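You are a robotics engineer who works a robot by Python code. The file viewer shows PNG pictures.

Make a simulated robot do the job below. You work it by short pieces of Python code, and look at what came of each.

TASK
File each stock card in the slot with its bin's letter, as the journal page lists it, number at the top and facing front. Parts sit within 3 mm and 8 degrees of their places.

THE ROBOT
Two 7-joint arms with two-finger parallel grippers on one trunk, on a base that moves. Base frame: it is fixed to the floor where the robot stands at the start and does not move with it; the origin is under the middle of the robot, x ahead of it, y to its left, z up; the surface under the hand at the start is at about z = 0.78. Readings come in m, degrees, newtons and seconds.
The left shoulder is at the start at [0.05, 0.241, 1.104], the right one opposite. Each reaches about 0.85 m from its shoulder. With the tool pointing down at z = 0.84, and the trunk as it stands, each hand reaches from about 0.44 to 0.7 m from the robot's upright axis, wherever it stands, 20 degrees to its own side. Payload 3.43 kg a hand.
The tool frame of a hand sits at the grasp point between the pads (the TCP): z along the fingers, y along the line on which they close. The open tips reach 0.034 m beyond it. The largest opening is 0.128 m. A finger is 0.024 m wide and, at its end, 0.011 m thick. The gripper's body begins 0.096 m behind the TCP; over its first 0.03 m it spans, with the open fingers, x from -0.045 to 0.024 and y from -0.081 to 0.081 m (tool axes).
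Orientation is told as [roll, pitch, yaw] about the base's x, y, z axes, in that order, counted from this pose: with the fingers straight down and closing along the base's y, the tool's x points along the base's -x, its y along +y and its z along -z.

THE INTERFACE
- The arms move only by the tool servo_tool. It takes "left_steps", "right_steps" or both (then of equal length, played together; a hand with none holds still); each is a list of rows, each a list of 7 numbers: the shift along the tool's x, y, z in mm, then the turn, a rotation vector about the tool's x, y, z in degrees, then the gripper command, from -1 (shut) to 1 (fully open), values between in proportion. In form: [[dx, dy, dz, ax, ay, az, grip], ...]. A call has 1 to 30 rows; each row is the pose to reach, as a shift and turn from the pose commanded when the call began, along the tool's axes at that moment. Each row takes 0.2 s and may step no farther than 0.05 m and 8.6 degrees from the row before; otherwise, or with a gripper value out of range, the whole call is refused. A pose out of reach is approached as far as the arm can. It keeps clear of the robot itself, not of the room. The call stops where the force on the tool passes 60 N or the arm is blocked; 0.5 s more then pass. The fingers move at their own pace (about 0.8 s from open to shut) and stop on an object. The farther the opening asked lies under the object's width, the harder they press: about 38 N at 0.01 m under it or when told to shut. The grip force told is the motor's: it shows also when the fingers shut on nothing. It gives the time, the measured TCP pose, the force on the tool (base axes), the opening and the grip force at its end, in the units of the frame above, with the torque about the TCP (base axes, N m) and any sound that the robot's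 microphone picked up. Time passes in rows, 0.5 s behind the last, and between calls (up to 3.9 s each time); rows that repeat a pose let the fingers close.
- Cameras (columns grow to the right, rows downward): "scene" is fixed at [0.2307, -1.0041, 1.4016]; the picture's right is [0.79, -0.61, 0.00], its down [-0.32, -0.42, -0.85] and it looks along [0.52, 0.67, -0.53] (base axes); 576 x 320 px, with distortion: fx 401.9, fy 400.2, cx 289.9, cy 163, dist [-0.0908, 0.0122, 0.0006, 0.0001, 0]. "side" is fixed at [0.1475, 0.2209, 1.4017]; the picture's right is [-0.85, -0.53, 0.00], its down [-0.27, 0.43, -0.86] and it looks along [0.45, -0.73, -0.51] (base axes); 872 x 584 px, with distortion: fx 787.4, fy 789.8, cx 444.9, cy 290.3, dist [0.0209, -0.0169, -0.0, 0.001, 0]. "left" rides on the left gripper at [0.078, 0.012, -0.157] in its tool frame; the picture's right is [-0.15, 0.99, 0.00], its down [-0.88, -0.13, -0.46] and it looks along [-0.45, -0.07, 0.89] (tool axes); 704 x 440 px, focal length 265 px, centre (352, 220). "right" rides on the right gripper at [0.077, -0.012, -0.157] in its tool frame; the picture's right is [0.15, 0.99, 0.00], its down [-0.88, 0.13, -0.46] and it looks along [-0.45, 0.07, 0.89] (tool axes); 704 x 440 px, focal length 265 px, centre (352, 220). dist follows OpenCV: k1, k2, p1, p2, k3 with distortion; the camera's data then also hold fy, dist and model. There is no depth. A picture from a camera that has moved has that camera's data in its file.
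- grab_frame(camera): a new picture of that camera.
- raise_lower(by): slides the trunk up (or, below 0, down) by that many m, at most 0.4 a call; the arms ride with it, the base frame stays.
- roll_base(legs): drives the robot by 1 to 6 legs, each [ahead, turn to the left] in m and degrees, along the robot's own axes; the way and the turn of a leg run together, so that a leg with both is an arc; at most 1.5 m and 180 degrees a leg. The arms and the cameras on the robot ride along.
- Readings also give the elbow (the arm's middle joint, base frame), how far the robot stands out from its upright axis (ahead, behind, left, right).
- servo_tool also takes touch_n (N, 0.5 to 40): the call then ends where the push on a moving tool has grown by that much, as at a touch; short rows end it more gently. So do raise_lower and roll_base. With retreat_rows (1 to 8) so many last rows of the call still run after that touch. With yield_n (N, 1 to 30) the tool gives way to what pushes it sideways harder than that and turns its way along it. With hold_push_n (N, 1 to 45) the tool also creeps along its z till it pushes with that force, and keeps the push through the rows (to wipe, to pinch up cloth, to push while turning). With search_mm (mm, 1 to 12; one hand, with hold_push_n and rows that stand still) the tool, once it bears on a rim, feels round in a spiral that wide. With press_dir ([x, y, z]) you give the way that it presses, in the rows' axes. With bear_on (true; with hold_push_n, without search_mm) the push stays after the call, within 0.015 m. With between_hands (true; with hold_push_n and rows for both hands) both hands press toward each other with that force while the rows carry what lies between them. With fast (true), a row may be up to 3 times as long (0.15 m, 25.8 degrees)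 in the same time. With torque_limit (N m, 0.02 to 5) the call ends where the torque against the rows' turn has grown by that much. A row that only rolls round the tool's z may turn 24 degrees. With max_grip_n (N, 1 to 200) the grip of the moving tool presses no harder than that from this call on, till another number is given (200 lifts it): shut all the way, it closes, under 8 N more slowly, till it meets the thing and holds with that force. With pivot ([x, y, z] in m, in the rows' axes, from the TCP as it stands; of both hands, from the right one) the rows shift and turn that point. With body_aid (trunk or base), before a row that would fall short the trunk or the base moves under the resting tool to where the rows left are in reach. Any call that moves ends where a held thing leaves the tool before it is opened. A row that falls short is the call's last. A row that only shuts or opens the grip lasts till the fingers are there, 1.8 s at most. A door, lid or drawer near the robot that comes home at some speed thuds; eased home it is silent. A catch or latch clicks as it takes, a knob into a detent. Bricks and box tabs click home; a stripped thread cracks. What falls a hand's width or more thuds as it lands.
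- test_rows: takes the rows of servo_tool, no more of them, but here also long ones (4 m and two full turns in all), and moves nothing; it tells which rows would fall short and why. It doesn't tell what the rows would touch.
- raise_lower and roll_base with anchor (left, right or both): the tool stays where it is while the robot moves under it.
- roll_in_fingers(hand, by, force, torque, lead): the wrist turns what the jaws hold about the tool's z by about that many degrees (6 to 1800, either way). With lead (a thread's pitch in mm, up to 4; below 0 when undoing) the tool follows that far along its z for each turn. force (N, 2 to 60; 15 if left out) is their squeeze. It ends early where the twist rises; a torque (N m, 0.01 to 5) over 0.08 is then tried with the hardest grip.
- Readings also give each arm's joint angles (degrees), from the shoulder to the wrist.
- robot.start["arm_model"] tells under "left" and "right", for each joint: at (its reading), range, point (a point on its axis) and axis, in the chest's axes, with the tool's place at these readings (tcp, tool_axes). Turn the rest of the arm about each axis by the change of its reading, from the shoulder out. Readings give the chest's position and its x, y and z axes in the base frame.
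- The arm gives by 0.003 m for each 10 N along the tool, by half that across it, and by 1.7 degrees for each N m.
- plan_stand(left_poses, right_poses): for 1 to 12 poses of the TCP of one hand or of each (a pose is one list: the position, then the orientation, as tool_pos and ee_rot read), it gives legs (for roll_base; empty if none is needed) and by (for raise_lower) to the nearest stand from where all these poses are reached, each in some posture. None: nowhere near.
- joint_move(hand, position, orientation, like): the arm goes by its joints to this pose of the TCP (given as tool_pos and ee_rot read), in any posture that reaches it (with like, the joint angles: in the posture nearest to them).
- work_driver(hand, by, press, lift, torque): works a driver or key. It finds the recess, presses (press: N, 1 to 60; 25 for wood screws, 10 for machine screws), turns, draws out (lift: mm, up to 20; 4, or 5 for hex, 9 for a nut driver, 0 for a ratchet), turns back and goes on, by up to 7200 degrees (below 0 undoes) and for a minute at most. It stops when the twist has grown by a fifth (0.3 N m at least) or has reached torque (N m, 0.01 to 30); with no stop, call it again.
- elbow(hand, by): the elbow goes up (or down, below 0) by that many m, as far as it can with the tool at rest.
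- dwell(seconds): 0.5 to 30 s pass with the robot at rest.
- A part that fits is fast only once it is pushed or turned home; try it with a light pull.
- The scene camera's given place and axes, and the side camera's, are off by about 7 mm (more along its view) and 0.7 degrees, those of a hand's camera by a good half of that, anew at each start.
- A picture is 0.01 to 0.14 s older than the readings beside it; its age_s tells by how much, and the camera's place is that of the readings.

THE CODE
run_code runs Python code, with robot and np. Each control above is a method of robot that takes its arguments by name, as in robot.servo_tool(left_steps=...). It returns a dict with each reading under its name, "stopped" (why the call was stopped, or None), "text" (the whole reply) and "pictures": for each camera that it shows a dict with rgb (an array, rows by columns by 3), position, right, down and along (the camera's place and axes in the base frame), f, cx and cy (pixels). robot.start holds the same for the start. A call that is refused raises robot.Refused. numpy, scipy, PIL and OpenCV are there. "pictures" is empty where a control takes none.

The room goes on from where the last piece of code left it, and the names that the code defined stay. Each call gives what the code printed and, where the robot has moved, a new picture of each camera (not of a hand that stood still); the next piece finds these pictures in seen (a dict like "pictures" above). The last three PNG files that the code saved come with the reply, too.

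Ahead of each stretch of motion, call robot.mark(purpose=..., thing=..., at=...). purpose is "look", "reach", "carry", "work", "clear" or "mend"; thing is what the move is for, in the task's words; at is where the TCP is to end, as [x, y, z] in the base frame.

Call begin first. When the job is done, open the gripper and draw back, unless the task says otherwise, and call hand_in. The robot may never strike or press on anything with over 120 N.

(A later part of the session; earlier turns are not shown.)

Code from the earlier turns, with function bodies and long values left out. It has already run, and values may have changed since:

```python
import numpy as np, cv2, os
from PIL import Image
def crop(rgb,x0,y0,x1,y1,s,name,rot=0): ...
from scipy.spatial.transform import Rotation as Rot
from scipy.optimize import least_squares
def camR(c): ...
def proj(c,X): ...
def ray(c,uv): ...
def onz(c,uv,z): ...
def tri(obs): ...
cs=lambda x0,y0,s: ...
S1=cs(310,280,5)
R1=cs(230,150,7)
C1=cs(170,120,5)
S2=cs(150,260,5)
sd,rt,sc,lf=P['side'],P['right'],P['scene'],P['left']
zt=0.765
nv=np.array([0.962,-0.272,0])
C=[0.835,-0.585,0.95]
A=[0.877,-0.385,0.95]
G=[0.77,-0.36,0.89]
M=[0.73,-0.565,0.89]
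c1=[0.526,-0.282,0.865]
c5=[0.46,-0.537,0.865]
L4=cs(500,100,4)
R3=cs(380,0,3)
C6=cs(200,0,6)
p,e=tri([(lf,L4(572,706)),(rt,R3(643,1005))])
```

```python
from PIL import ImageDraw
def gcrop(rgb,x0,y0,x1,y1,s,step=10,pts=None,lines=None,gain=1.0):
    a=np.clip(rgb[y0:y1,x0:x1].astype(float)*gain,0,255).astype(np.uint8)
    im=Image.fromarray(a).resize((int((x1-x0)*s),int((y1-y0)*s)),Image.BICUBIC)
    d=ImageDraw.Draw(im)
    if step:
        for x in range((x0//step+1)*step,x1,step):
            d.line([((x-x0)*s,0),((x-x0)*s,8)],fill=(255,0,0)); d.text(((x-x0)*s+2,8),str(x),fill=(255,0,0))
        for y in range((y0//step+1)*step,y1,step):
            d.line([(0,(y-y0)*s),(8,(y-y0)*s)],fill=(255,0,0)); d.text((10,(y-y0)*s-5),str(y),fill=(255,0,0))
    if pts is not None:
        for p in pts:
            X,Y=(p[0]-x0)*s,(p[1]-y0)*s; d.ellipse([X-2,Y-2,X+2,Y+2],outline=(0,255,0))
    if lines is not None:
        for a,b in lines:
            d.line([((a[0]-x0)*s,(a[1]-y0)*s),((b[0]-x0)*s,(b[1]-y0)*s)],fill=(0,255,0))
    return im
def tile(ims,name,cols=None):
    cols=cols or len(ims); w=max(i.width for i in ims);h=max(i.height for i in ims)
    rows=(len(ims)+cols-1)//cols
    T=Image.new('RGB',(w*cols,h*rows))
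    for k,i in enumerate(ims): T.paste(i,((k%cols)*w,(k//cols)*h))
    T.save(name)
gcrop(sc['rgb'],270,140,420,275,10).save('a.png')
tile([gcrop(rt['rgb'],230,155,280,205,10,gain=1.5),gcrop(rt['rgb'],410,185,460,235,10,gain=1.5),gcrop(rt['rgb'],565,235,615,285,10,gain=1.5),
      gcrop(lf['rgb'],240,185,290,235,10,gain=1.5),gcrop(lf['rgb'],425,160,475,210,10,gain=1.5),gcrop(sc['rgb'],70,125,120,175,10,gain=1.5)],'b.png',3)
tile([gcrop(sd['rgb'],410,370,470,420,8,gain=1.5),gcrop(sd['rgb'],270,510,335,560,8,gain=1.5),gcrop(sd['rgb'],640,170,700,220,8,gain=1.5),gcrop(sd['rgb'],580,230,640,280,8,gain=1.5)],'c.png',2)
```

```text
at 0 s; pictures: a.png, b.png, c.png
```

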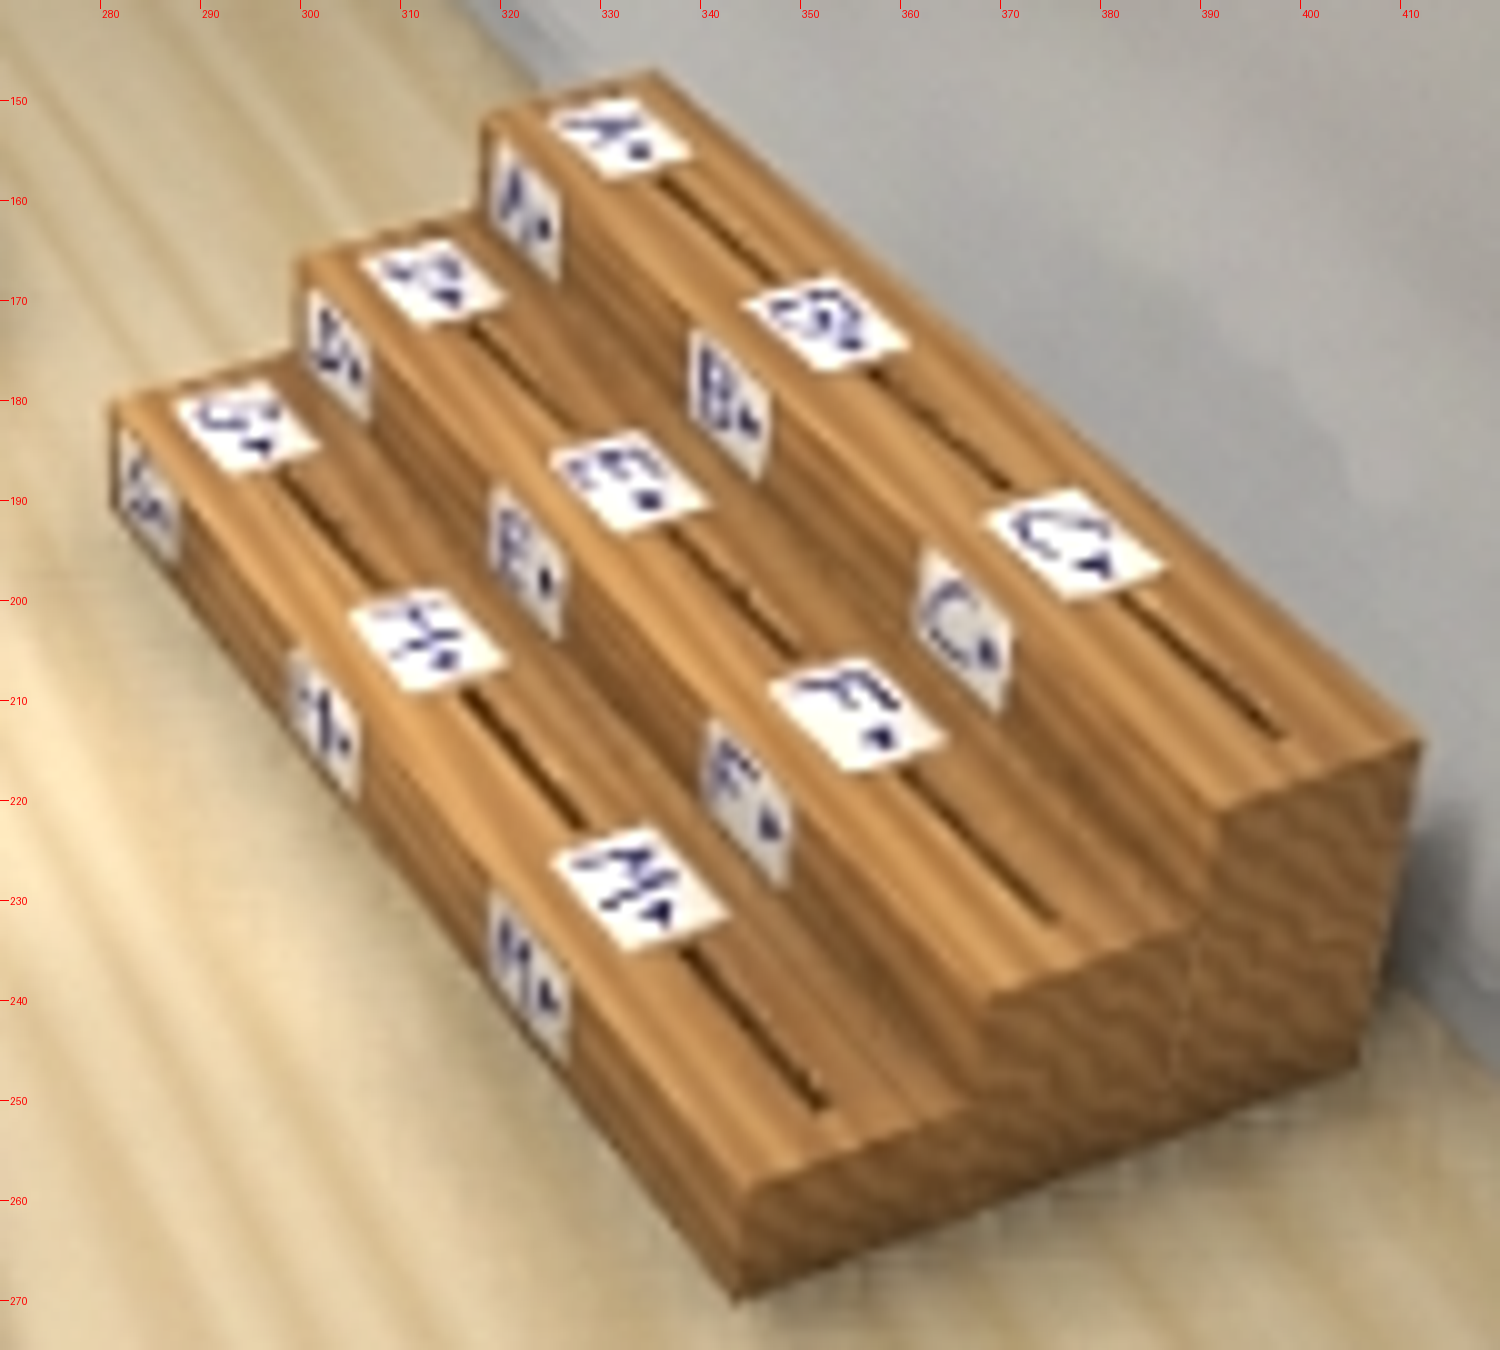

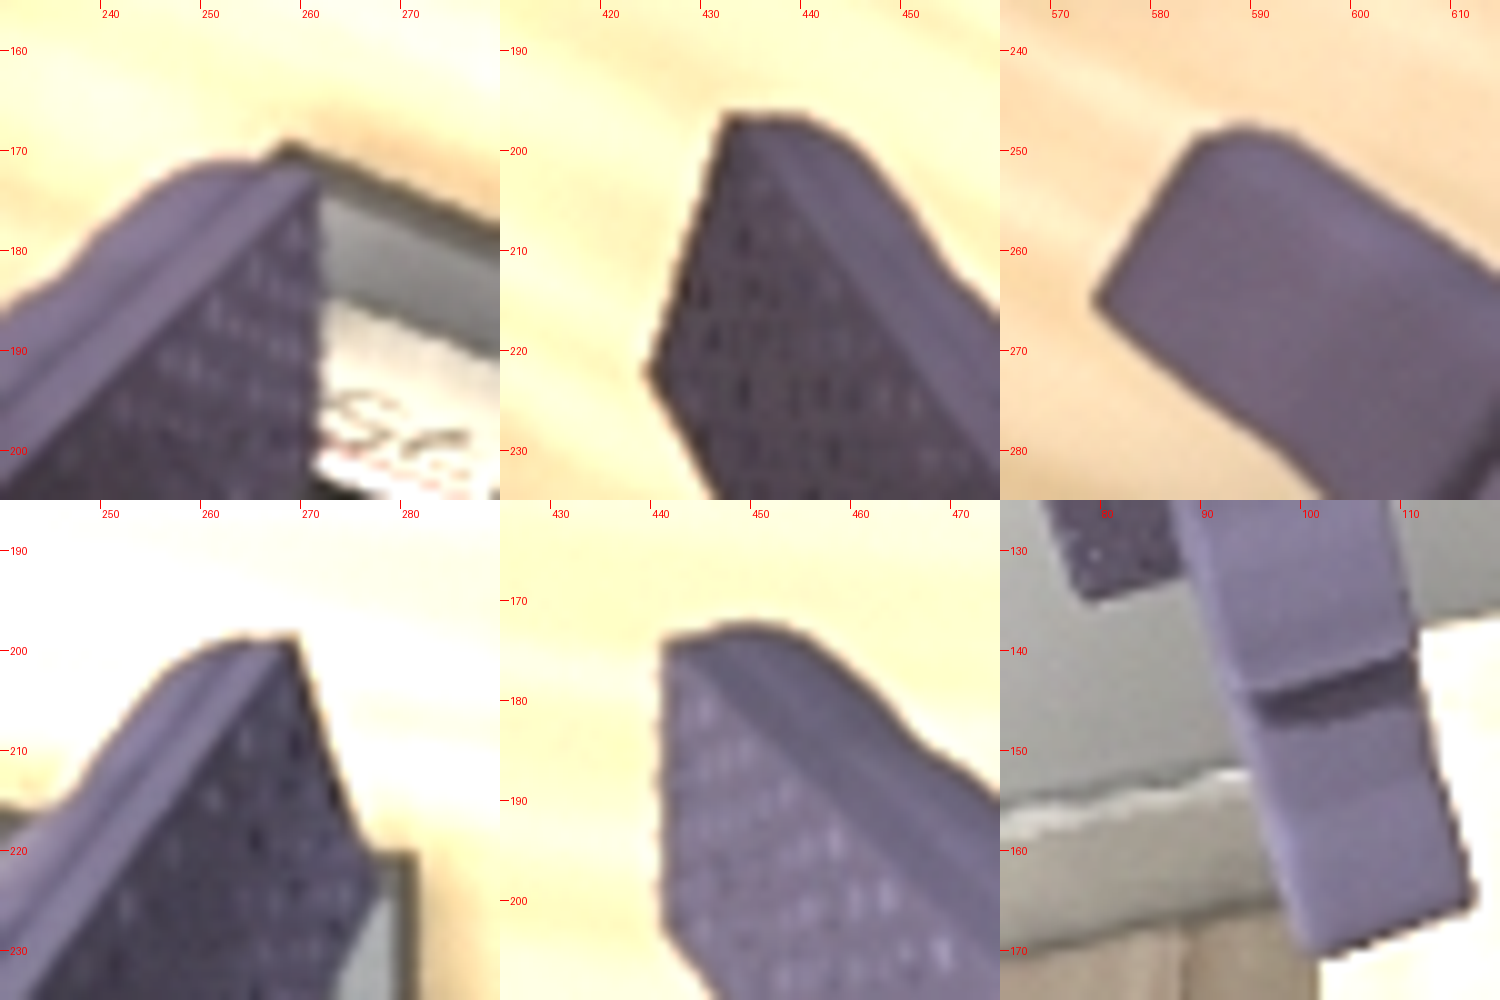

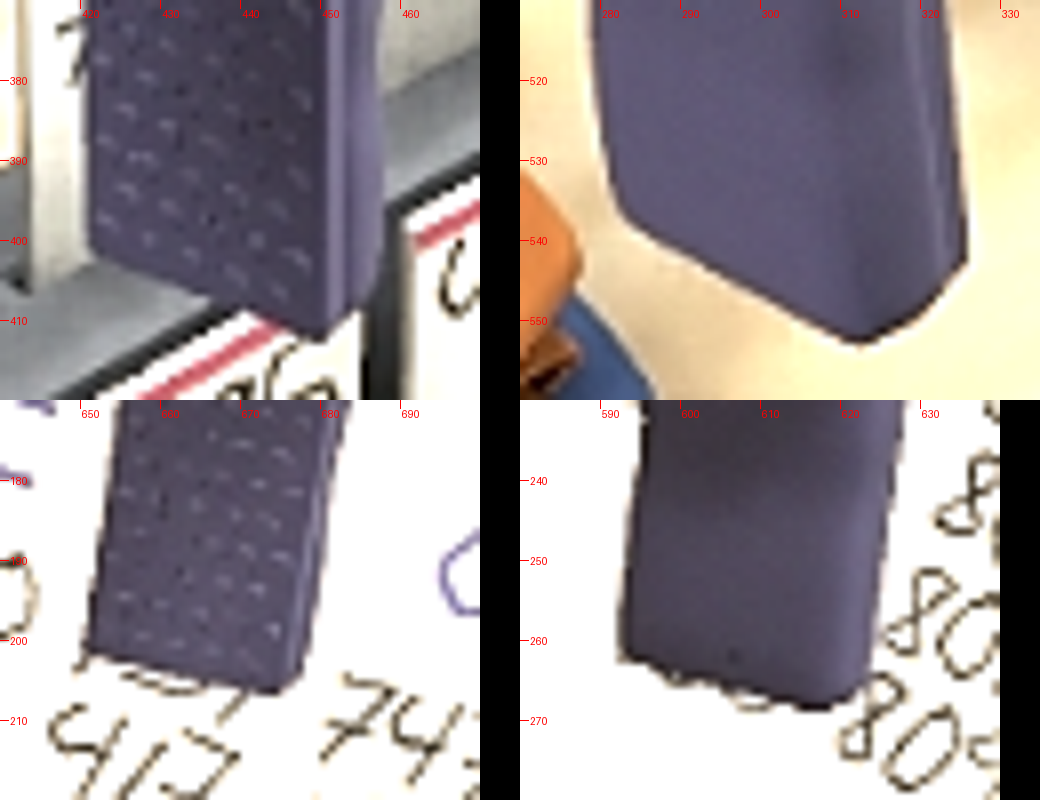

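```python
R0=np.diag([-1.,1,-1])
def toolR(rpy): return Rot.from_euler('xyz',rpy,degrees=True).as_matrix()@R0
def Rz(a): 
    a=np.radians(a);return np.array([[np.cos(a),-np.sin(a),0],[np.sin(a),np.cos(a),0],[0,0,1]])
st=robot.start
def frame(x,y,z,yaw):
    # u to the right, v to the back, w up
    Rm=Rz(yaw)@np.array([[0,1,0],[-1,0,0],[0,0,1.]])
    o=np.array([x,y,z]); return lambda u,v,w:o+Rm@np.array([u,v,w])
par={}  # name:(value,prior sigma)
def addp(n,v,s): par[n]=[v,v,s]
for c,sp,sr in [('side',.006,.5),('scene',.006,.5),('left',.003,.3),('right',.003,.3)]:
    for i in range(3): addp(f'{c}_t{i}',0,sp); addp(f'{c}_r{i}',0,sr)
addp('zt',0.775,0.03)
for n,v,s in [('rx',.513,.1),('ry',-.238,.1),('ra',-14,10),('rL',.335,.1),('rd1',.045,.1),('rd2',.09,.1),('rh1',.022,.1),('rh2',.065,.1),('cp',.065,.1),('cw',.055,.1),('ce',.062,.1),('rv1',.022,.1),('rv2',.067,.1),
              ('fx',.757,.1),('fy',-.29,.1),('fa',-11.5,10),('fL',.316,.1),('fs',.054,.1),('fh',.032,.1),('fdh',.031,.1),('fu0',.075,.1),('fp',.1,.1),('fl',.058,.1),('fv',0,.002),
              ('fw',.012,.0005),('ft',.034,.001),('fg',0,.001)]: addp(n,v,s)
def getq(): return {k:v[1] for k,v in par.items()}
def corr(c,name,q):
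    Rm=camR(c); d=dict(c)
    d['position']=c['position']+Rm.T@np.array([q[f'{name}_t{i}'] for i in range(3)])
    R2=Rot.from_rotvec(np.radians([q[f'{name}_r{i}'] for i in range(3)])).as_matrix()@Rm
    d['right'],d['down'],d['along']=R2; return d
RK=lambda q:frame(q['rx'],q['ry'],q['zt'],q['ra'])
FL=lambda q:frame(q['fx'],q['fy'],q['zt'],q['fa'])
cards={'804':(0,-2),'795':(0,-1),'463':(0,0),'793':(0,1),'755':(0,2),'806':(1,-1.5),'783':(1,-.5),'436':(1,.5),'794':(1,1.5)}
slots={l:(2-i//3,i%3) for i,l in enumerate('ABCDEFGHM')}
def cardpt(q,n,s):
    r,i=cards[n]; return RK(q)(q['rL']/2+i*q['cp']+s*q['cw']/2,q['rv2'] if r else q['rv1'],(q['rh2'] if r else q['rh1'])+q['ce'])
def slotpt(q,l,s):
    k,j=slots[l]; return FL(q)(q['fu0']+j*q['fp']+s*q['fl']/2,(k+.5)*q['fs']+q['fv'],q['fh']+k*q['fdh'])
def filept(q,side,kv,kz): return FL(q)(side*q['fL'],kv*q['fs'],0 if kz<0 else q['fh']+kz*q['fdh'])
def rackpt(q,side,kv,kz): return RK(q)(side*q['rL'],[0,q['rd1'],q['rd2']][kv],[0,q['rh1'],q['rh2']][kz])
def tip(q,r,h,sx,sy): return np.array(r[h+'_tool_pos'])+toolR(r[h+'_ee_rot'])@np.array([sx*q['fw'],sy*(r[h+'_finger_gap']/2+q['fg']),q['ft']])
OBS=[]
def ob(name,c,f,uv,s=0.5): OBS.append((name,c,f,np.array(uv,float),s))
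from functools import partial as pa
def cp_(n,s): return lambda q:cardpt(q,n,s)
def sp_(l,s): return lambda q:slotpt(q,l,s)
def fp_(a,b,c): return lambda q:filept(q,a,b,c)
def rp_(a,b,c): return lambda q:rackpt(q,a,b,c)
def tp_(r,h,sx,sy): return lambda q:tip(q,r,h,sx,sy)
for n,l,r in [('804',(297,853),(500,741)),('795',(537,712),None),('463',(755,587),(928,490)),('793',(955,470),(1116,381)),('755',(1141,363),(1290,282)),('806',(280,523),(478,424)),('783',(511,402),None),('436',None,(893,210)),('794',(923,191),(1079,116))]:
    if l: ob('side',sd,cp_(n,-1),S1(*l),.8)
    if r: ob('side',sd,cp_(n,1),S1(*r),.8)
for n,l,r in [('804',(1216,739),(1040,673)),('795',(1013,662),(826,595)),('463',(799,583),(604,508)),('793',(574,496),(368,415)),('755',(338,403),None),('806',(1057,912),(876,846)),('783',(838,829),(645,765)),('436',(609,750),(407,680)),('794',(366,662),(152,587))]:
    if l: ob('right',rt,cp_(n,-1),R1(*l),.7)
    if r: ob('right',rt,cp_(n,1),R1(*r),.7)
L5=lambda X,Y:np.array([300-X/5,380-Y/5])
for n,l,r in [('795',None,(523,682)),('463',(549,685),(712,701)),('793',(738,705),(901,721)),('755',(930,724),(1094,743)),('783',None,(665,514)),('436',(697,520),(863,534)),('794',(896,538),(1064,553))]:
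    if l: ob('left',lf,cp_(n,-1),L5(*l),.7)
    if r: ob('left',lf,cp_(n,1),L5(*r),.7)
for a,uv in [((0,0,0),(330,1240)),((0,0,1),(327,1163)),((1,0,1),(1368,497)),((1,0,0),(1362,562)),((0,1,2),(188,898)),((0,2,2),(62,795)),((0,2,0),(83,1015)),((1,2,2),(1118,217)),((1,1,2),(1245,288)),((0,1,1),(197,1055))]: ob('side',sd,rp_(*a),S1(*uv))
for a,uv in [((0,0,1),(1250,582)),((0,1,2),(1203,770)),((1,2,2),(115,510)),((0,2,2),(1137,882)),((1,0,0),(203,133))]: ob('right',rt,rp_(*a),R1(*uv),.7)
for a,uv in [((0,2,2),(132,528)),((0,0,0),(92,797)),((1,0,0),(955,893)),((1,0,1),(1003,872))]: ob('left',lf,rp_(*a),L5(*uv),.7)
for a,uv in [((0,0,1),(90,447)),((0,1,2),(172,355)),((1,2,2),(485,835)),((1,1,2),(370,872)),((1,2,0),(489,948)),((1,0,1),(255,990))]: ob('scene',sc,rp_(*a),C1(*uv),.6)
for n,s,uv in [('804',-1,(124,348)),('806',-1,(222,290)),('755',1,(295,835)),('794',1,(382,645))]: ob('scene',sc,cp_(n,s),C1(*uv),1)
C10=cs(270,140,10)
for a,uv in [((0,3,2),(655,68)),((0,2,2),(483,115)),((0,1,1),(299,258)),((0,0,0),(108,402)),((0,0,-1),(111,510)),((1,0,-1),(738,1305)),((1,0,0),(748,1190)),((1,1,0),(970,1102)),((1,1,1),(990,998)),((1,2,1),(1198,922)),((1,2,2),(1222,815)),((1,3,2),(1425,738)),((1,3,-1),(1358,1065))]: ob('scene',sc,fp_(*a),C10(*uv))
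for l,s,uv in [('C',1,(1283,740)),('F',1,(1055,921)),('M',1,(826,1110)),('C',-1,(1118,598)),('F',-1,(903,770)),('M',-1,(683,950)),('B',-1,(870,372)),('E',-1,(670,530)),('H',-1,(465,692)),('A',-1,(660,180)),('D',-1,(472,327)),('G',-1,(280,475))]: ob('scene',sc,sp_(l,s),C10(*uv))
for a,uv in [((0,3,2),(54,233)),((0,2,2),(160,303)),((0,2,1),(188,415)),((0,1,1),(298,497)),((0,1,0),(318,600)),((0,0,0),(440,692)),((0,0,-1),(453,802)),((0,3,-1),(117,525))]: ob('side',sd,fp_(*a),S2(*uv),.6)
for l,s,uv in [('A',-1,(272,203)),('A',1,(460,124)),('M',1,(1280,188))]: ob('side',sd,sp_(l,s),S2(*uv),.7)
ob('right',rt,fp_(1,0,-1),R1(100,862),1)
for nm,c,h,sx,sy,uv in [('right',rt,'right',1,-1,(262,172)),('right',rt,'right',1,1,(432.4,196)),('right',rt,'right',-1,1,(424.3,222.2)),
   ('left',lf,'left',1,-1,(269.6,198.5)),('left',lf,'left',-1,-1,(278,223.5)),('left',lf,'left',1,1,(441.3,174)),('left',lf,'left',-1,1,(441,203))]: ob(nm,c,tp_(st,h,sx,sy),uv,.5)
for nm,c,h,sx,sy,uv in [('side',sd,'left',-1,-1,(421,401.3)),('side',sd,'left',1,-1,(450,413)),('side',sd,'left',1,1,(326,542.8)),('side',sd,'right',-1,-1,(650.5,202)),('side',sd,'right',1,-1,(674.8,207)),('scene',sc,'right',1,1,(78.2,135.5))]: ob(nm,c,tp_(st,h,sx,sy),uv,1.2)
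def solve(free=None,verbose=True,obs=None):
    obs=OBS if obs is None else obs
    names=free or list(par)
    def res(x):
        q=getq();q.update(zip(names,x));out=[];cache={}
        for nm,c,f,uv,s in obs:
            if id(c) not in cache: cache[id(c)]=corr(c,nm,q)
            out.append((proj(cache[id(c)],f(q))[0]-uv)/s)
        return np.r_[np.concatenate(out),[(q[n]-par[n][0])/par[n][2] for n in names]]
    r=least_squares(res,[par[n][1] for n in names],x_scale=[par[n][2] for n in names],loss='soft_l1',f_scale=2)
    for n,v in zip(names,r.x): par[n][1]=v
    cov=np.linalg.inv(r.jac.T@r.jac)
    if verbose:
        print('rms',np.sqrt(np.mean(r.fun**2)))
        print('; '.join(f'{n} {v:.4f}±{e:.4f}' for n,v,e in zip(names,r.x,np.sqrt(np.diag(cov)))))
        for i,o in enumerate(obs):
            e=r.fun[2*i:2*i+2]
            if np.abs(e).max()>2.2: print(i,o[0],o[3],e*o[4])
solve()
q=getq()
for l in slots: p=slotpt(q,l,0);print(l,p,p@nv)
for n in cards: p=cardpt(q,n,0);print(n,p,p@nv)
```

```text
rms 0.9884675379233225
side_t0 0.0085±0.0015; side_r0 -0.3672±0.1397; side_t1 -0.0018±0.0018; side_r1 0.0189±0.1351; side_t2 -0.0020±0.0021; side_r2 -0.0282±0.1038; scene_t0 0.0011±0.0031; scene_r0 -0.3783±0.1657; scene_t1 -0.0093±0.0028; scene_r1 0.1760±0.1934; scene_t2 0.0053±0.0032; scene_r2 0.0251±0.1523; left_t0 -0.0017±0.0006; left_r0 -0.0970±0.1784; left_t1 -0.0015±0.0008; left_r1 0.1597±0.1333; left_t2 0.0001±0.0014; left_r2 0.0210±0.1104; right_t0 0.0039±0.0008; right_r0 -0.1325±0.1468; right_t1 -0.0007±0.0007; right_r1 0.1627±0.1997; right_t2 -0.0001±0.0014; right_r2 -0.1862±0.1350; zt 0.7818±0.0021; rx 0.5076±0.0012; ry -0.2390±0.0009; ra -15.6006±0.1197; rL 0.3352±0.0011; rd1 0.0440±0.0005; rd2 0.0880±0.0006; rh1 0.0208±0.0006; rh2 0.0628±0.0006; cp 0.0640±0.0002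; cw 0.0542±0.0004; ce 0.0608±0.0006; rv1 0.0217±0.0005; rv2 0.0653±0.0006; fx 0.7501±0.0022; fy -0.2912±0.0013; fa -12.2399±0.1800; fL 0.3156±0.0014; fs 0.0541±0.0003; fh 0.0330±0.0006; fdh 0.0304±0.0003; fu0 0.0754±0.0008; fp 0.0996±0.0006; fl 0.0565±0.0008; fv -0.0009±0.0005; fw 0.0116±0.0002; ft 0.0341±0.0009; fg 0.0013±0.0004
56 right [246.4286 222.8571] [-9.4663 -3.3187]
99 side [182.  320.6] [0.5477 1.3268]
A [ 0.8653 -0.3934  0.8756] 0.9394062041825129
B [ 0.8442 -0.4907  0.8756] 0.9455673128225343
C [ 0.8231 -0.588   0.8756] 0.9517284214625558
D [ 0.8124 -0.3819  0.8452] 0.8854528810785721
E [ 0.7913 -0.4792  0.8452] 0.8916139897185936
F [ 0.7702 -0.5765  0.8452] 0.8977750983586151
G [ 0.7596 -0.3704  0.8148] 0.8314995579746314
H [ 0.7385 -0.4678  0.8148] 0.8376606666146528
M [ 0.7174 -0.5651  0.8148] 0.8438217752546744
804 [ 0.5179 -0.283   0.8635] 0.5752132078982098
795 [ 0.5007 -0.3446  0.8635] 0.5754224509605306
463 [ 0.4835 -0.4063  0.8635] 0.5756316940228512
793 [ 0.4663 -0.4679  0.8635] 0.5758409370851718
755 [ 0.4491 -0.5296  0.8635] 0.5760501801474924
806 [ 0.5513 -0.3255  0.9055] 0.6189094843737383
783 [ 0.5341 -0.3872  0.9055] 0.6191187274360589
436 [ 0.5169 -0.4488  0.9055] 0.6193279704983795
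794 [ 0.4997 -0.5105  0.9055] 0.6195372135607002
at 0 s; pictures: none, as the robot has not moved
```

```python
del OBS[56]; solve(verbose=False); q=getq()
sdC,scC,lfC,rtC=corr(sd,'side',q),corr(sc,'scene',q),corr(lf,'left',q),corr(rt,'right',q)
ta=-15.6; nv=Rz(ta)@[1,0,0]; tv=Rz(ta)@[0,1,0]
def nt(p): return np.array([p@nv,p@tv,p[2]])
zt=q['zt']
for c,uv in [(scC,(102,140)),(scC,(103,300)),(scC,(285,109)),(scC,(410,238)),(scC,(480,312)),(lfC,(0,75)),(lfC,(574.5,151)),(rtC,(190,0)),(rtC,(650,238)),(sdC,(120,368)),(sdC,(166,349)),(sdC,(830,400)),(sdC,(630,584)),(sdC,(765,292)),(sdC,(822,318))]:
    print(uv,nt(onz(c,np.array(uv,float),zt)))
print('wall');
for c,uv in [(lfC,L4(500,655)),(rtC,R3(608,962)),(lfC,L4(330,638))]: print(nt(onz(c,uv,0)))
print(nt(tri([(lfC,L4(572,706)),(rtC,R3(643,1005))])[0]))
print('journal')
for uv in [(466,289),(704,416),(779,356)]: p=onz(sdC,np.array(uv,float),zt);print(p,nt(p))
p,e=tri([(sdC,np.array([540,105.])),(scC,np.array([471,258.]))]);print('top left',p,e,nt(p))
for z in [1.27,1.28,1.29,1.3,1.31]:
    print(z,[round(float(onz(c,np.array(uv,float),z)@nv),3) for c,uv in [(scC,(288,21)),(scC,(576,186)),(sdC,(0,7)),(sdC,(55,0)),(sdC,(0,16))]])
# gripper body corner
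print('body',[toolR(st['left_ee_rot']).T@(np.array(tri([(sdC,np.array(a)),(lfC,np.array(b))])[0])-st['left_tool_pos']) for a,b in [((323,349.),(642,333.))]])
AM=st['arm_model']
def fk(h,j):
    m=AM[h]; T=np.eye(4); Ts=[]
    for i in range(7):
        a=np.array(m['axis'][i],float);a/=np.linalg.norm(a);p=np.array(m['point'][i])
        Rm=Rot.from_rotvec(a*np.radians(j[i]-m['at'][i])).as_matrix()
        Ti=np.eye(4);Ti[:3,:3]=Rm;Ti[:3,3]=p-Rm@p; T=T@Ti; Ts.append(T)
    ap=lambda T,p:T[:3,:3]@np.array(p)+T[:3,3]
    return ap(T,m['tcp']),T[:3,:3]@np.array(m['tool_axes']).T,ap(Ts[2],m['point'][3]),ap(Ts[4],m['point'][5])
print(fk('right',[0]*7)); print(fk('left',[0]*7))
```

```text
(102, 140) [0.3471 0.4168 0.7827]
(103, 300) [ 0.3476 -0.2921  0.7827]
(285, 109) [1.0037 0.4146 0.7827]
(410, 238) [ 1.0056 -0.3643  0.7827]
(480, 312) [ 1.0046 -0.5885  0.7827]
(0, 75) [ 0.3492 -0.5376  0.7827]
(574.5, 151) [0.3484 0.4213 0.7827]
(190, 0) [ 0.3366 -0.5939  0.7827]
(650, 238) [0.3509 0.4181 0.7827]
(120, 368) [ 1.0049 -0.0147  0.7827]
(166, 349) [ 1.0055 -0.08    0.7827]
(830, 400) [ 0.3325 -0.6464  0.7827]
(630, 584) [ 0.334  -0.2288  0.7827]
(765, 292) [ 0.5217 -0.8375  0.7827]
(822, 318) [ 0.4276 -0.8283  0.7827]
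wall
[1.0127 1.6965 0.    ]
[1.0107 1.6892 0.    ]
[1.0157 1.4381 0.    ]
[1.0483 1.7689 0.0602]
journal
[ 0.677  -0.7097  0.7827] [ 0.8429 -0.5015  0.7827]
[ 0.2715 -0.5968  0.7827] [ 0.422  -0.5018  0.7827]
[ 0.2214 -0.7785  0.7827] [ 0.4226 -0.6902  0.7827]
top left [ 0.6349 -0.8515  1.0454] [array([0.2, 0.2]), array([ 0.2, -0.3])] [ 0.8405 -0.6494  1.0454]
1.27 [0.735, 0.732, 0.867, 0.869, 0.827]
1.28 [0.718, 0.714, 0.808, 0.81, 0.771]
1.29 [0.7, 0.697, 0.749, 0.75, 0.715]
1.3 [0.683, 0.68, 0.69, 0.691, 0.659]
1.31 [0.665, 0.662, 0.631, 0.632, 0.603]
body [array([ 0.0224,  0.0696, -0.107 ])]
(array([ 0.05  , -0.2409, -0.846 ]), array([[-1.    , -0.0003,  0.    ],
       [-0.0003,  1.    ,  0.0001],
       [-0.    ,  0.0001, -1.    ]]), array([ 0.07  , -0.2411, -0.31  ]), array([ 0.05 , -0.241, -0.61 ]))
(array([ 0.05  ,  0.2409, -0.846 ]), array([[-1.    , -0.0001, -0.0001],
       [-0.0001,  1.    , -0.0002],
       [ 0.0001, -0.0002, -1.    ]]), array([ 0.0701,  0.2411, -0.31  ]), array([ 0.05 ,  0.241, -0.61 ]))
at 0 s; pictures: none, as the robot has not moved
```

```python
def stand_of(r):
    if r['legs'] is None: return None
    x,y,h=0,0,0
    for a,t in r['legs']:
        if abs(t)<1e-6: x+=a*np.cos(np.radians(h));y+=a*np.sin(np.radians(h))
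        h+=t
    p=np.array([x,y,0]);return (round(x,3),round(y,3),round(h,1),'n,t',nt(p)[:2].round(3),'by',r['by'])
def P6(p,rpy): return [float(v) for v in p]+[float(v) for v in rpy]
def face(p,dz,yaw): return P6(p+[0,0,dz],[0,0,yaw])
def rpy_of(Rm): return Rot.from_matrix(Rm@R0.T).as_euler('xyz',degrees=True)
import time
for h in ['right','left']:
  for yaw in [78,-102]:
    rack=[face(cardpt(q,n,0),0.014,yaw-3.4) for n in ['804','755','806','794']]
    low=[face(slotpt(q,l,0),0.075,yaw) for l in 'GM']; mid=[face(slotpt(q,l,0),0.075,yaw) for l in 'DF']+[face(slotpt(q,'F',0),0.105,yaw)]
    top=[face(slotpt(q,l,0),0.075,yaw) for l in 'AC']
    for nm,ps in [('low',low),('mid',mid),('rack+low',rack+low),('rack+mid',rack+low+mid),('C',top[1:])]:
        t0=time.time();r=robot.plan_stand(**{h+'_poses':ps}); print(h,yaw,nm,stand_of(r),round(time.time()-t0,1))
```

```text
right 78 low (np.float64(0.075), np.float64(-0.225), 60.0, 'n,t', array([ 0.133, -0.197]), 'by', 0.0) 0.3
right 78 mid (np.float64(0.075), np.float64(-0.225), 60.0, 'n,t', array([ 0.133, -0.197]), 'by', 0.0) 0.3
right 78 rack+low (np.float64(0.075), np.float64(-0.15), 30.0, 'n,t', array([ 0.113, -0.124]), 'by', 0.0) 0.3
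right 78 rack+mid (np.float64(0.075), np.float64(-0.225), 60.0, 'n,t', array([ 0.133, -0.197]), 'by', 0.1) 0.3
right 78 C None 0.3
right -102 low (np.float64(0.075), np.float64(-0.225), 60.0, 'n,t', array([ 0.133, -0.197]), 'by', 0.0) 0.3
right -102 mid (np.float64(0.075), np.float64(-0.225), 60.0, 'n,t', array([ 0.133, -0.197]), 'by', 0.0) 0.3
right -102 rack+low (np.float64(0.075), np.float64(-0.15), 30.0, 'n,t', array([ 0.113, -0.124]), 'by', 0.0) 0.3
right -102 rack+mid (np.float64(0.075), np.float64(-0.225), 60.0, 'n,t', array([ 0.133, -0.197]), 'by', 0.1) 0.3
right -102 C None 0.3
left 78 low (np.float64(0.075), np.float64(-0.225), -90.0, 'n,t', array([ 0.133, -0.197]), 'by', 0.0) 0.3
left 78 mid (np.float64(0.075), np.float64(-0.225), -90.0, 'n,t', array([ 0.133, -0.197]), 'by', 0.0) 0.3
left 78 rack+low (np.float64(0.075), np.float64(-0.3), -90.0, 'n,t', array([ 0.153, -0.269]), 'by', -0.1) 0.3
left 78 rack+mid (np.float64(0.075), np.float64(-0.3), -90.0, 'n,t', array([ 0.153, -0.269]), 'by', -0.1) 0.2
left 78 C None 0.3
left -102 low (np.float64(0.075), np.float64(-0.225), -90.0, 'n,t', array([ 0.133, -0.197]), 'by', 0.0) 0.3
left -102 mid (np.float64(0.075), np.float64(-0.225), -90.0, 'n,t', array([ 0.133, -0.197]), 'by', 0.0) 0.2
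left -102 rack+low (np.float64(0.075), np.float64(-0.3), -90.0, 'n,t', array([ 0.153, -0.269]), 'by', -0.1) 0.2
left -102 rack+mid (np.float64(0.075), np.float64(-0.3), -90.0, 'n,t', array([ 0.153, -0.269]), 'by', -0.1) 0.2
left -102 C None 0.3
at 0 s; pictures: scene, side
```

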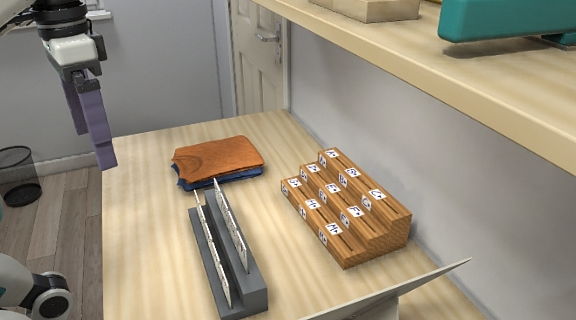

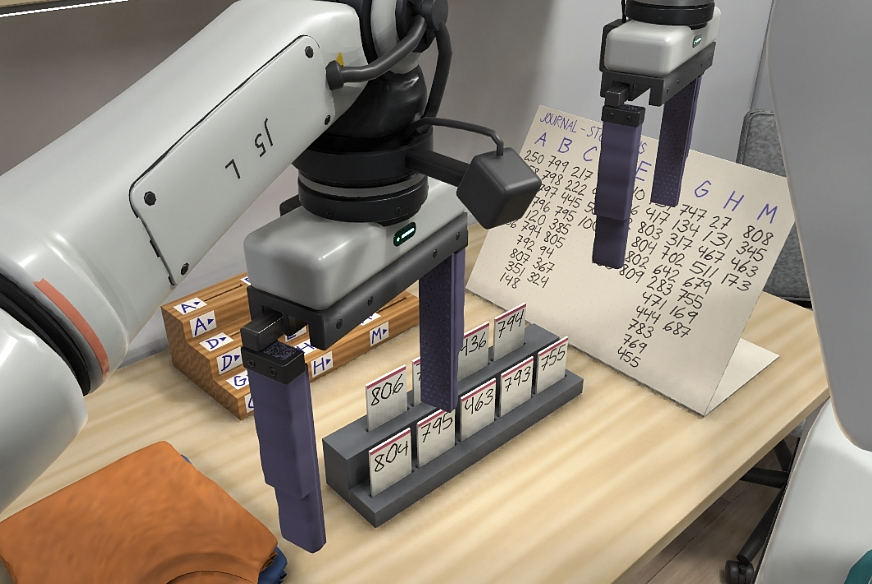

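```python
def Ry(a): return Rot.from_euler('y',a,degrees=True).as_matrix()
def Rx(a): return Rot.from_euler('x',a,degrees=True).as_matrix()
# zero-pose axes
def zero_axes(h):
    m=AM[h];T=np.eye(3);out=[]
    for i in range(7):
        a=np.array(m['axis'][i],float);a/=np.linalg.norm(a); out.append(T@a)
        T=T@Rot.from_rotvec(a*np.radians(-m['at'][i])).as_matrix()
    return np.round(out)
ZA={h:zero_axes(h) for h in ['left','right']};print(ZA)
RG={h:np.array(AM[h]['range']) for h in ZA}
def rv(a,t): return Rot.from_rotvec(np.outer(np.atleast_1d(t),a)).as_matrix()
def ik_all(h,p,Rt,sw=np.radians(np.arange(-180,180,4.))):
    # p,Rt in chest frame; analytic IK by swivel; returns list of (swivel,joints,elbow)
    s=np.array([0.05,0.241 if h=='left' else -0.241,0]); w=p-Rt[:,2]*0.236; d=w-s; L=np.linalg.norm(d)
    l1=np.hypot(.02,.31);l2=np.hypot(.02,.30)
    if L>l1+l2-1e-4 or L<0.1: return []
    j4=np.pi-np.arccos((l1*l1+l2*l2-L*L)/(2*l1*l2))+np.arctan(.02/.31)+np.arctan(.02/.30)
    A=ZA[h]; R4=rv(A[3],j4)[0]; e0=np.array([.02,0,-.31]); w0=e0+R4@np.array([-.02,0,-.30])
    if abs(np.linalg.norm(w0)-L)>1e-4:
        j4=np.pi-np.arccos((l1*l1+l2*l2-L*L)/(2*l1*l2))-np.arctan(.02/.31)-np.arctan(.02/.30); R4=rv(A[3],j4)[0]; w0=e0+R4@np.array([-.02,0,-.30])
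    u0=w0/L; v0=e0-(e0@u0)*u0; v0/=np.linalg.norm(v0); B0=np.c_[u0,v0,np.cross(u0,v0)]
    u=d/L; up=np.array([0,0,1.])-u[2]*u; up/=np.linalg.norm(up); sd_=np.cross(u,up)
    out=[]
    for a in sw:
        v=np.cos(a)*up+np.sin(a)*sd_; R3=np.c_[u,v,np.cross(u,v)]@B0.T
        e=Rot.from_matrix(R3).as_euler('YXZ',degrees=True)
        Rw=(R3@R4).T@Rt@R0.T
        f=Rot.from_matrix(Rw).as_euler('ZYZ',degrees=True)
        for e_ in [e,[e[0]+180,180-e[1],e[2]+180]]:
            for f_ in [f,[f[0]+180,-f[1],f[2]+180]]:
                j=np.array([e_[0]*A[0][1],e_[1]*A[1][0],e_[2]*A[2][2],np.degrees(j4),f_[0]*A[4][2],f_[1]*A[5][1],f_[2]*A[6][2]])
                j=(j+180)%360-180
                mg=np.minimum(j-RG[h][:,0],RG[h][:,1]-j)
                if mg.min()>0: out.append((np.degrees(a),j,s+R3@e0,mg.min()))
    return out
import warnings;warnings.filterwarnings('ignore')
for h in ZA:
    sol=ik_all(h,np.array(AM[h]['tcp']),np.array(AM[h]['tool_axes']).T)
    b=min(sol,key=lambda s:np.abs(s[1]-AM[h]['at']).sum());print(h,b)
```

```text
{'left': array([[ 0., -1.,  0.],
       [ 1.,  0.,  0.],
       [-0.,  0.,  1.],
       [ 0., -1.,  0.],
       [-0.,  0.,  1.],
       [ 0., -1.,  0.],
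       [ 0.,  0.,  1.]]), 'right': array([[ 0., -1.,  0.],
       [-1.,  0.,  0.],
       [-0.,  0., -1.],
       [ 0., -1., -0.],
       [ 0.,  0., -1.],
       [ 0., -1., -0.],
       [ 0.,  0., -1.]])}
left (np.float64(-80.0), array([117.7145,  -1.4504, -78.3983,  77.0054, -64.4418, 105.4453, -95.1155]), array([0.322 , 0.2136, 0.1475]), np.float64(9.554719370882196))
right (np.float64(88.0), array([  -4.1974,  116.2662,   37.5943,  102.4476,  -54.5914,  112.465 , -150.4054]), array([ 0.0766, -0.5136,  0.1466]), np.float64(2.5350035497675663))
at 0 s; pictures: none, as the robot has not moved
```

```python
def ranges(v):
    v=sorted(set(int(round(x)) for x in v)); out=[]
    for x in v:
        if out and x-out[-1][1]<=8: out[-1][1]=x
        else: out.append([x,x])
    return out
SW=np.radians(np.arange(-180,180,8.))
def sol_at(h,stand,p,Rt,sw=SW):
    n_,t_,phi,by=stand; o=nv*n_+tv*t_+[0,0,1.1037+by]; Rb=Rz(phi+ta)
    return [(a,j,o+Rb@e,m) for a,j,e,m in ik_all(h,Rb.T@(p-o),Rb.T@Rt,sw)]
def Rface(yawobj,s): return Rz(yawobj+90*s)@R0
def Redge(yawobj,pitch,camtop=True): return Rz(yawobj)@Ry(-pitch)@Rz(180 if camtop else 0)@R0
def keyposes(s):
    K=[]
    for n in ['804','463','755','806','436']: K.append((n,cardpt(q,n,0)+[0,0,.016],Rface(q['ra'],s)))
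    K.append(('804up',cardpt(q,'804',0)+[0,0,.11],Rface(q['ra'],s)))
    for l in 'GMDF': K.append((l,slotpt(q,l,0)+[0,0,.075],Rface(q['fa'],s)))
    K.append(('Fup',slotpt(q,'F',0)+[0,0,.11],Rface(q['fa'],s)))
    return K
def edgeposes(pitch,camtop):
    K=[]
    for n in ['795','793','794']: Rt=Redge(q['ra'],pitch,camtop);K.append((n,cardpt(q,n,0)-[0,0,.018]-Rt[:,2]*.02,Rt))
    for l in 'AC': Rt=Redge(q['fa'],pitch,camtop);K.append((l,slotpt(q,l,0)+[0,0,.045]-Rt[:,2]*.02,Rt))
    return K
for h,sg in [('right',1),('left',-1)]:
  for stand in [(0.133,-0.2,75*sg,0.1),(0.133,-0.2,75*sg,0.0),(0.14,-0.2,50*sg,0.05)]:
    print('==',h,stand)
    for s in [1,-1]:
        print(' face',s,[(n,ranges([x[0] for x in sol_at(h,stand,p,Rt) if x[3]>3])) for n,p,Rt in keyposes(s)])
    for pitch in [20,35]:
      for ct in [True,False]:
        print(' edge',pitch,ct,[(n,ranges([x[0] for x in sol_at(h,stand,p,Rt) if x[3]>3])) for n,p,Rt in edgeposes(pitch,ct)])
```

```text
== right (0.133, -0.2, 75, 0.1)
 face 1 [('804', []), ('463', []), ('755', [[-116, -4], [116, 116]]), ('806', [[-116, -4], [20, 116]]), ('436', [[-116, -20], [116, 116]]), ('804up', []), ('G', [[-132, 132]]), ('M', [[-132, 132]]), ('D', [[-132, 132]]), ('F', [[-140, 140]]), ('Fup', [[-132, 132]])]
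 face -1 [('804', []), ('463', []), ('755', [[-116, -4], [116, 116]]), ('806', [[-116, -4], [20, 116]]), ('436', [[-116, -20], [116, 116]]), ('804up', []), ('G', [[-132, 132]]), ('M', [[-132, 132]]), ('D', [[-132, 132]]), ('F', [[-140, 140]]), ('Fup', [[-132, 132]])]
 edge 20 True [('795', []), ('793', []), ('794', []), ('A', [[-156, 164]]), ('C', [[-180, 172]])]
 edge 20 False [('795', []), ('793', []), ('794', []), ('A', [[-180, -12], [4, 172]]), ('C', [[-180, 172]])]
 edge 35 True [('795', []), ('793', []), ('794', []), ('A', [[-156, 164]]), ('C', [[-180, 172]])]
 edge 35 False [('795', []), ('793', []), ('794', []), ('A', [[-180, -12], [4, 172]]), ('C', [[-180, 172]])]
== right (0.133, -0.2, 75, 0.0)
 face 1 [('804', []), ('463', []), ('755', [[-108, -28]]), ('806', [[-108, -12], [60, 108]]), ('436', [[-108, -20]]), ('804up', []), ('G', [[-116, 116]]), ('M', [[-116, 116]]), ('D', [[-116, 116]]), ('F', [[-116, 116]]), ('Fup', [[-116, 116]])]
 face -1 [('804', []), ('463', []), ('755', [[-108, -28]]), ('806', [[-108, -12], [60, 108]]), ('436', [[-108, -20]]), ('804up', []), ('G', [[-116, 116]]), ('M', [[-116, 116]]), ('D', [[-116, 116]]), ('F', [[-116, 116]]), ('Fup', [[-116, 116]])]
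 edge 20 True [('795', []), ('793', []), ('794', []), ('A', [[-140, 140]]), ('C', [[-140, 156]])]
 edge 20 False [('795', []), ('793', []), ('794', []), ('A', [[-140, -20], [12, 140]]), ('C', [[-140, 156]])]
 edge 35 True [('795', []), ('793', []), ('794', []), ('A', [[-156, 164]]), ('C', [[-180, 172]])]
 edge 35 False [('795', []), ('793', []), ('794', []), ('A', [[-180, -12], [4, 172]]), ('C', [[-180, 172]])]
== right (0.14, -0.2, 50, 0.05)
 face 1 [('804', [[36, 116]]), ('463', []), ('755', []), ('806', [[-36, -36], [36, 108]]), ('436', [[-108, -108], [-68, 4], [36, 108]]), ('804up', [[44, 108]]), ('G', [[-124, -28], [20, 124]]), ('M', [[-124, 124]]), ('D', [[-132, -28], [20, 132]]), ('F', [[-132, 132]]), ('Fup', [[-124, 124]])]
 face -1 [('804', [[36, 116]]), ('463', []), ('755', []), ('806', [[-36, -36], [36, 108]]), ('436', [[-108, -108], [-68, 4], [36, 108]]), ('804up', [[44, 108]]), ('G', [[-124, -28], [20, 124]]), ('M', [[-124, 124]]), ('D', [[-132, -28], [20, 132]]), ('F', [[-132, 132]]), ('Fup', [[-124, 124]])]
 edge 20 True [('795', []), ('793', []), ('794', []), ('A', [[-180, -180], [-164, -28], [20, 172]]), ('C', [[-172, 156]])]
 edge 20 False [('795', []), ('793', []), ('794', []), ('A', [[-180, -28], [20, 172]]), ('C', [[-180, -4], [20, 172]])]
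 edge 35 True [('795', []), ('793', []), ('794', []), ('A', [[-180, -180], [-164, -28], [28, 172]]), ('C', [[-172, 156]])]
 edge 35 False [('795', []), ('793', []), ('794', []), ('A', [[-180, -28], [28, 172]]), ('C', [[-180, 172]])]
== left (0.133, -0.2, -75, 0.1)
 face 1 [('804', []), ('463', []), ('755', [[-124, -20], [36, 52]]), ('806', [[-116, -116], [-52, -28], [12, 116]]), ('436', [[-116, 116]]), ('804up', []), ('G', [[-132, 132]]), ('M', [[-140, 140]]), ('D', [[-132, 132]]), ('F', [[-148, 148]]), ('Fup', [[-132, 132]])]
 face -1 [('804', []), ('463', []), ('755', [[-124, -20], [36, 52]]), ('806', [[-116, -116], [-52, -28], [12, 116]]), ('436', [[-116, 116]]), ('804up', []), ('G', [[-132, 132]]), ('M', [[-140, 140]]), ('D', [[-132, 132]]), ('F', [[-148, 148]]), ('Fup', [[-132, 132]])]
 edge 20 True [('795', []), ('793', []), ('794', []), ('A', [[-156, 164]]), ('C', [[-180, 172]])]
 edge 20 False [('795', []), ('793', []), ('794', []), ('A', [[-180, -12], [12, 172]]), ('C', [[-180, 172]])]
 edge 35 True [('795', []), ('793', []), ('794', []), ('A', [[-164, 164]]), ('C', [[-180, 172]])]
 edge 35 False [('795', []), ('793', []), ('794', []), ('A', [[-180, 172]]), ('C', [[-180, 172]])]
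== left (0.133, -0.2, -75, 0.0)
 face 1 [('804', []), ('463', []), ('755', [[-108, -36], [28, 36]]), ('806', [[20, 108]]), ('436', [[-108, -44], [12, 108]]), ('804up', []), ('G', [[-116, 116]]), ('M', [[-116, 116]]), ('D', [[-116, 116]]), ('F', [[-124, 124]]), ('Fup', [[-116, 116]])]
 face -1 [('804', []), ('463', []), ('755', [[-108, -36], [28, 36]]), ('806', [[20, 108]]), ('436', [[-108, -44], [12, 108]]), ('804up', []), ('G', [[-116, 116]]), ('M', [[-116, 116]]), ('D', [[-116, 116]]), ('F', [[-124, 124]]), ('Fup', [[-116, 116]])]
 edge 20 True [('795', []), ('793', []), ('794', []), ('A', [[-140, 140]]), ('C', [[-148, 156]])]
 edge 20 False [('795', []), ('793', []), ('794', []), ('A', [[-140, -12], [12, 140]]), ('C', [[-148, 156]])]
 edge 35 True [('795', []), ('793', []), ('794', []), ('A', [[-164, -4], [12, 164]]), ('C', [[-180, 172]])]
 edge 35 False [('795', []), ('793', []), ('794', []), ('A', [[-180, -4], [12, 172]]), ('C', [[-180, 172]])]
== left (0.14, -0.2, -50, 0.05)
 face 1 [('804', []), ('463', [[-116, -36]]), ('755', [[-116, -52]]), ('806', [[-108, -36], [20, 44]]), ('436', [[-108, -36]]), ('804up', []), ('G', [[-124, -12], [20, 124]]), ('M', [[-148, -52], [36, 148]]), ('D', [[-124, -4], [20, 124]]), ('F', [[-180, -44], [36, 172]]), ('Fup', [[-180, -44], [36, 172]])]
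 face -1 [('804', []), ('463', [[-116, -36]]), ('755', [[-116, -52]]), ('806', [[-108, -36], [20, 44]]), ('436', [[-108, -36]]), ('804up', []), ('G', [[-124, -12], [20, 124]]), ('M', [[-148, -52], [36, 148]]), ('D', [[-124, -4], [20, 124]]), ('F', [[-180, -44], [36, 172]]), ('Fup', [[-180, -44], [36, 172]])]
 edge 20 True [('795', []), ('793', [[-108, -52]]), ('794', [[-100, -52]]), ('A', [[-172, -12], [12, 164]]), ('C', [[-180, -52], [36, 172]])]
 edge 20 False [('795', []), ('793', [[-108, -52]]), ('794', [[-100, -52]]), ('A', [[-180, -12], [20, 172]]), ('C', [[-180, -52], [36, 172]])]
 edge 35 True [('795', []), ('793', [[-84, -44], [164, 164]]), ('794', [[-92, -44]]), ('A', [[-172, -20], [12, 164]]), ('C', [[-180, -44], [36, 172]])]
 edge 35 False [('795', []), ('793', [[-84, -44], [164, 164]]), ('794', [[-92, -44]]), ('A', [[-180, -20], [12, 172]]), ('C', [[-180, -44], [36, 172]])]
at 0 s; pictures: none, as the robot has not moved
```

```python
def ik_fast(h,p,Rt,sw):
    s=np.array([0.05,0.241 if h=='left' else -0.241,0]); w=p-Rt[:,2]*0.236; d=w-s; L=np.linalg.norm(d)
    l1=np.hypot(.02,.31);l2=np.hypot(.02,.30)
    if L>l1+l2-1e-4 or L<0.1: return None
    j4=np.pi-np.arccos((l1*l1+l2*l2-L*L)/(2*l1*l2))+np.arctan(.02/.31)+np.arctan(.02/.30)
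    A=ZA[h]; R4=rv(A[3],j4)[0]; e0=np.array([.02,0,-.31]); w0=e0+R4@np.array([-.02,0,-.30])
    if abs(np.linalg.norm(w0)-L)>1e-4:
        j4=np.pi-np.arccos((l1*l1+l2*l2-L*L)/(2*l1*l2))-np.arctan(.02/.31)-np.arctan(.02/.30); R4=rv(A[3],j4)[0]; w0=e0+R4@np.array([-.02,0,-.30])
    u0=w0/L; v0=e0-(e0@u0)*u0; v0/=np.linalg.norm(v0); B0=np.c_[u0,v0,np.cross(u0,v0)]
    u=d/L; up=np.array([0,0,1.])-u[2]*u; up/=np.linalg.norm(up); sd_=np.cross(u,up)
    v=np.cos(sw)[:,None]*up+np.sin(sw)[:,None]*sd_
    B=np.stack([np.broadcast_to(u,v.shape),v,np.cross(u,v)],2); R3=B@B0.T
    e=Rot.from_matrix(R3).as_euler('YXZ',degrees=True)
    f=Rot.from_matrix(np.transpose(R3@R4,(0,2,1))@Rt@R0.T).as_euler('ZYZ',degrees=True)
    e2=np.c_[e[:,0]+180,180-e[:,1],e[:,2]+180]; f2=np.c_[f[:,0]+180,-f[:,1],f[:,2]+180]
    J=np.stack([np.c_[e_*[A[0][1],A[1][0],A[2][2]],np.full(len(sw),np.degrees(j4)),f_*[A[4][2],A[5][1],A[6][2]]] for e_ in (e,e2) for f_ in (f,f2)])
    J=(J+180)%360-180
    mg=np.minimum(J-RG[h][:,0],RG[h][:,1]-J).min(2)
    return J,mg,s+R3@e0,L
def at(h,stand,p,Rt,sw):
    n_,t_,phi,by=stand; o=nv*n_+tv*t_+[0,0,1.1037+by]; Rb=Rz(phi+ta)
    r=ik_fast(h,Rb.T@(p-o),Rb.T@Rt,sw)
    if r is None: return None
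    return r[0],r[1],o+r[2]@Rb.T,r[3]
def faceK(s):
    K=[]
    for n in ['804','463','755','806','436']:
        K.append((n,cardpt(q,n,0)+[0,0,.016],Rface(q['ra'],s))); K.append((n+'up',cardpt(q,n,0)+[0,0,.016+(.085 if cards[n][0]==0 else .04)],Rface(q['ra'],s)))
    for l in 'GMDF': K.append((l,slotpt(q,l,0)+[0,0,.07],Rface(q['fa'],s)));K.append((l+'up',slotpt(q,l,0)+[0,0,.11],Rface(q['fa'],s)))
    return K
import itertools
def score(h,stand,K,sw):
    best=99
    for n,p,Rt in K:
        r=at(h,stand,p,Rt,sw)
        if r is None: return -99
        best=min(best,r[1].max(),(0.611-r[3])*600)
        if best<0: return best
    return best
t0=time.time()
for h,sg in [('right',1),('left',-1)]:
    sw=np.radians(np.arange(50,131,10.))*sg; K=faceK(1)[::-1]; R_=[]
    for phi in [30,40,50,60,75,90]:
        rr=[]
        for n_,t_,by in itertools.product([.07,.09,.11,.13,.15],np.arange(-.55,.11,.04),[-.1,-.05,0,.05,.1]):
            ts=t_+sg*(0.05*np.sin(np.radians(phi))-0.241*np.cos(np.radians(phi)))
            if not -.42<ts<-.12: continue
            rr.append((round(float(score(h,(n_,t_,phi*sg,by),K,sw)),1),n_,round(float(t_),2),by,round(float(ts),2)))
        print(h,phi,sorted(rr)[::-1][:5])
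print(time.time()-t0)
```

```text
right 30 [(7.9, 0.15, -0.11, 0.05, -0.29), (7.6, 0.15, -0.03, 0.05, -0.21), (7.5, 0.15, -0.07, 0.05, -0.25), (7.4, 0.15, -0.11, 0, -0.29), (7.3, 0.15, -0.11, 0.1, -0.29)]
right 40 [(7.2, 0.13, -0.15, -0.05, -0.3), (6.9, 0.15, -0.15, -0.1, -0.3), (6.8, 0.11, -0.11, 0.05, -0.26), (6.6, 0.13, -0.11, -0.05, -0.26), (6.5, 0.13, -0.03, 0.05, -0.18)]
right 50 [(8.9, 0.09, -0.15, 0.05, -0.27), (8.4, 0.09, -0.15, 0.1, -0.27), (6.9, 0.09, -0.19, 0.05, -0.31), (6.7, 0.11, -0.19, -0.05, -0.31), (6.4, 0.13, -0.19, -0.1, -0.31)]
right 60 [(6.1, 0.09, -0.27, 0.05, -0.35), (5.6, 0.09, -0.27, 0.1, -0.35), (5.6, 0.09, -0.27, 0, -0.35), (5.0, 0.09, -0.23, -0.05, -0.31), (5.0, 0.07, -0.23, 0.05, -0.31)]
right 75 [(3.1, 0.09, -0.39, 0.05, -0.4), (2.5, 0.09, -0.39, 0.1, -0.4), (1.9, 0.09, -0.35, -0.05, -0.36), (1.4, 0.07, -0.35, 0.05, -0.36), (1.1, 0.09, -0.35, 0.05, -0.36)]
right 90 [(-0.0, 0.15, -0.23, 0, -0.18), (-0.0, 0.07, -0.35, 0, -0.3), (-0.1, 0.09, -0.35, 0, -0.3), (-0.1, 0.09, -0.35, -0.1, -0.3), (-0.2, 0.15, -0.19, 0.05, -0.14)]
left 30 [(7.7, 0.15, -0.47, 0.05, -0.29), (7.6, 0.15, -0.43, 0.05, -0.25), (7.6, 0.15, -0.51, 0.05, -0.33), (7.2, 0.15, -0.47, 0.1, -0.29), (7.2, 0.15, -0.47, 0, -0.29)]
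left 40 [(7.9, 0.11, -0.43, 0.05, -0.28), (7.3, 0.11, -0.43, 0.1, -0.28), (7.2, 0.13, -0.35, 0.05, -0.2), (6.8, 0.13, -0.39, -0.05, -0.24), (6.8, 0.13, -0.47, 0.05, -0.32)]
left 50 [(8.4, 0.09, -0.39, 0.05, -0.27), (6.9, 0.09, -0.39, 0.1, -0.27), (6.6, 0.09, -0.39, 0, -0.27), (6.3, 0.13, -0.31, -0.1, -0.19), (6.3, 0.11, -0.31, 0.05, -0.19)]
left 60 [(6.9, 0.09, -0.27, 0.05, -0.19), (6.4, 0.09, -0.27, 0, -0.19), (6.3, 0.09, -0.27, 0.1, -0.19), (4.1, 0.07, -0.31, 0.05, -0.23), (4.0, 0.11, -0.27, -0.05, -0.19)]
left 75 [(3.0, 0.09, -0.15, 0.05, -0.14), (2.5, 0.09, -0.15, 0, -0.14), (2.4, 0.09, -0.15, 0.1, -0.14), (0.7, 0.11, -0.15, -0.1, -0.14), (0.3, 0.13, -0.15, -0.1, -0.14)]
left 90 [(-0.1, 0.11, -0.23, 0, -0.28), (-0.1, 0.09, -0.11, 0, -0.16), (-0.1, 0.09, -0.23, 0, -0.28), (-0.2, 0.13, -0.27, 0, -0.32), (-0.3, 0.13, -0.31, 0, -0.36)]
17.28157329559326
at 0 s; pictures: none, as the robot has not moved
```

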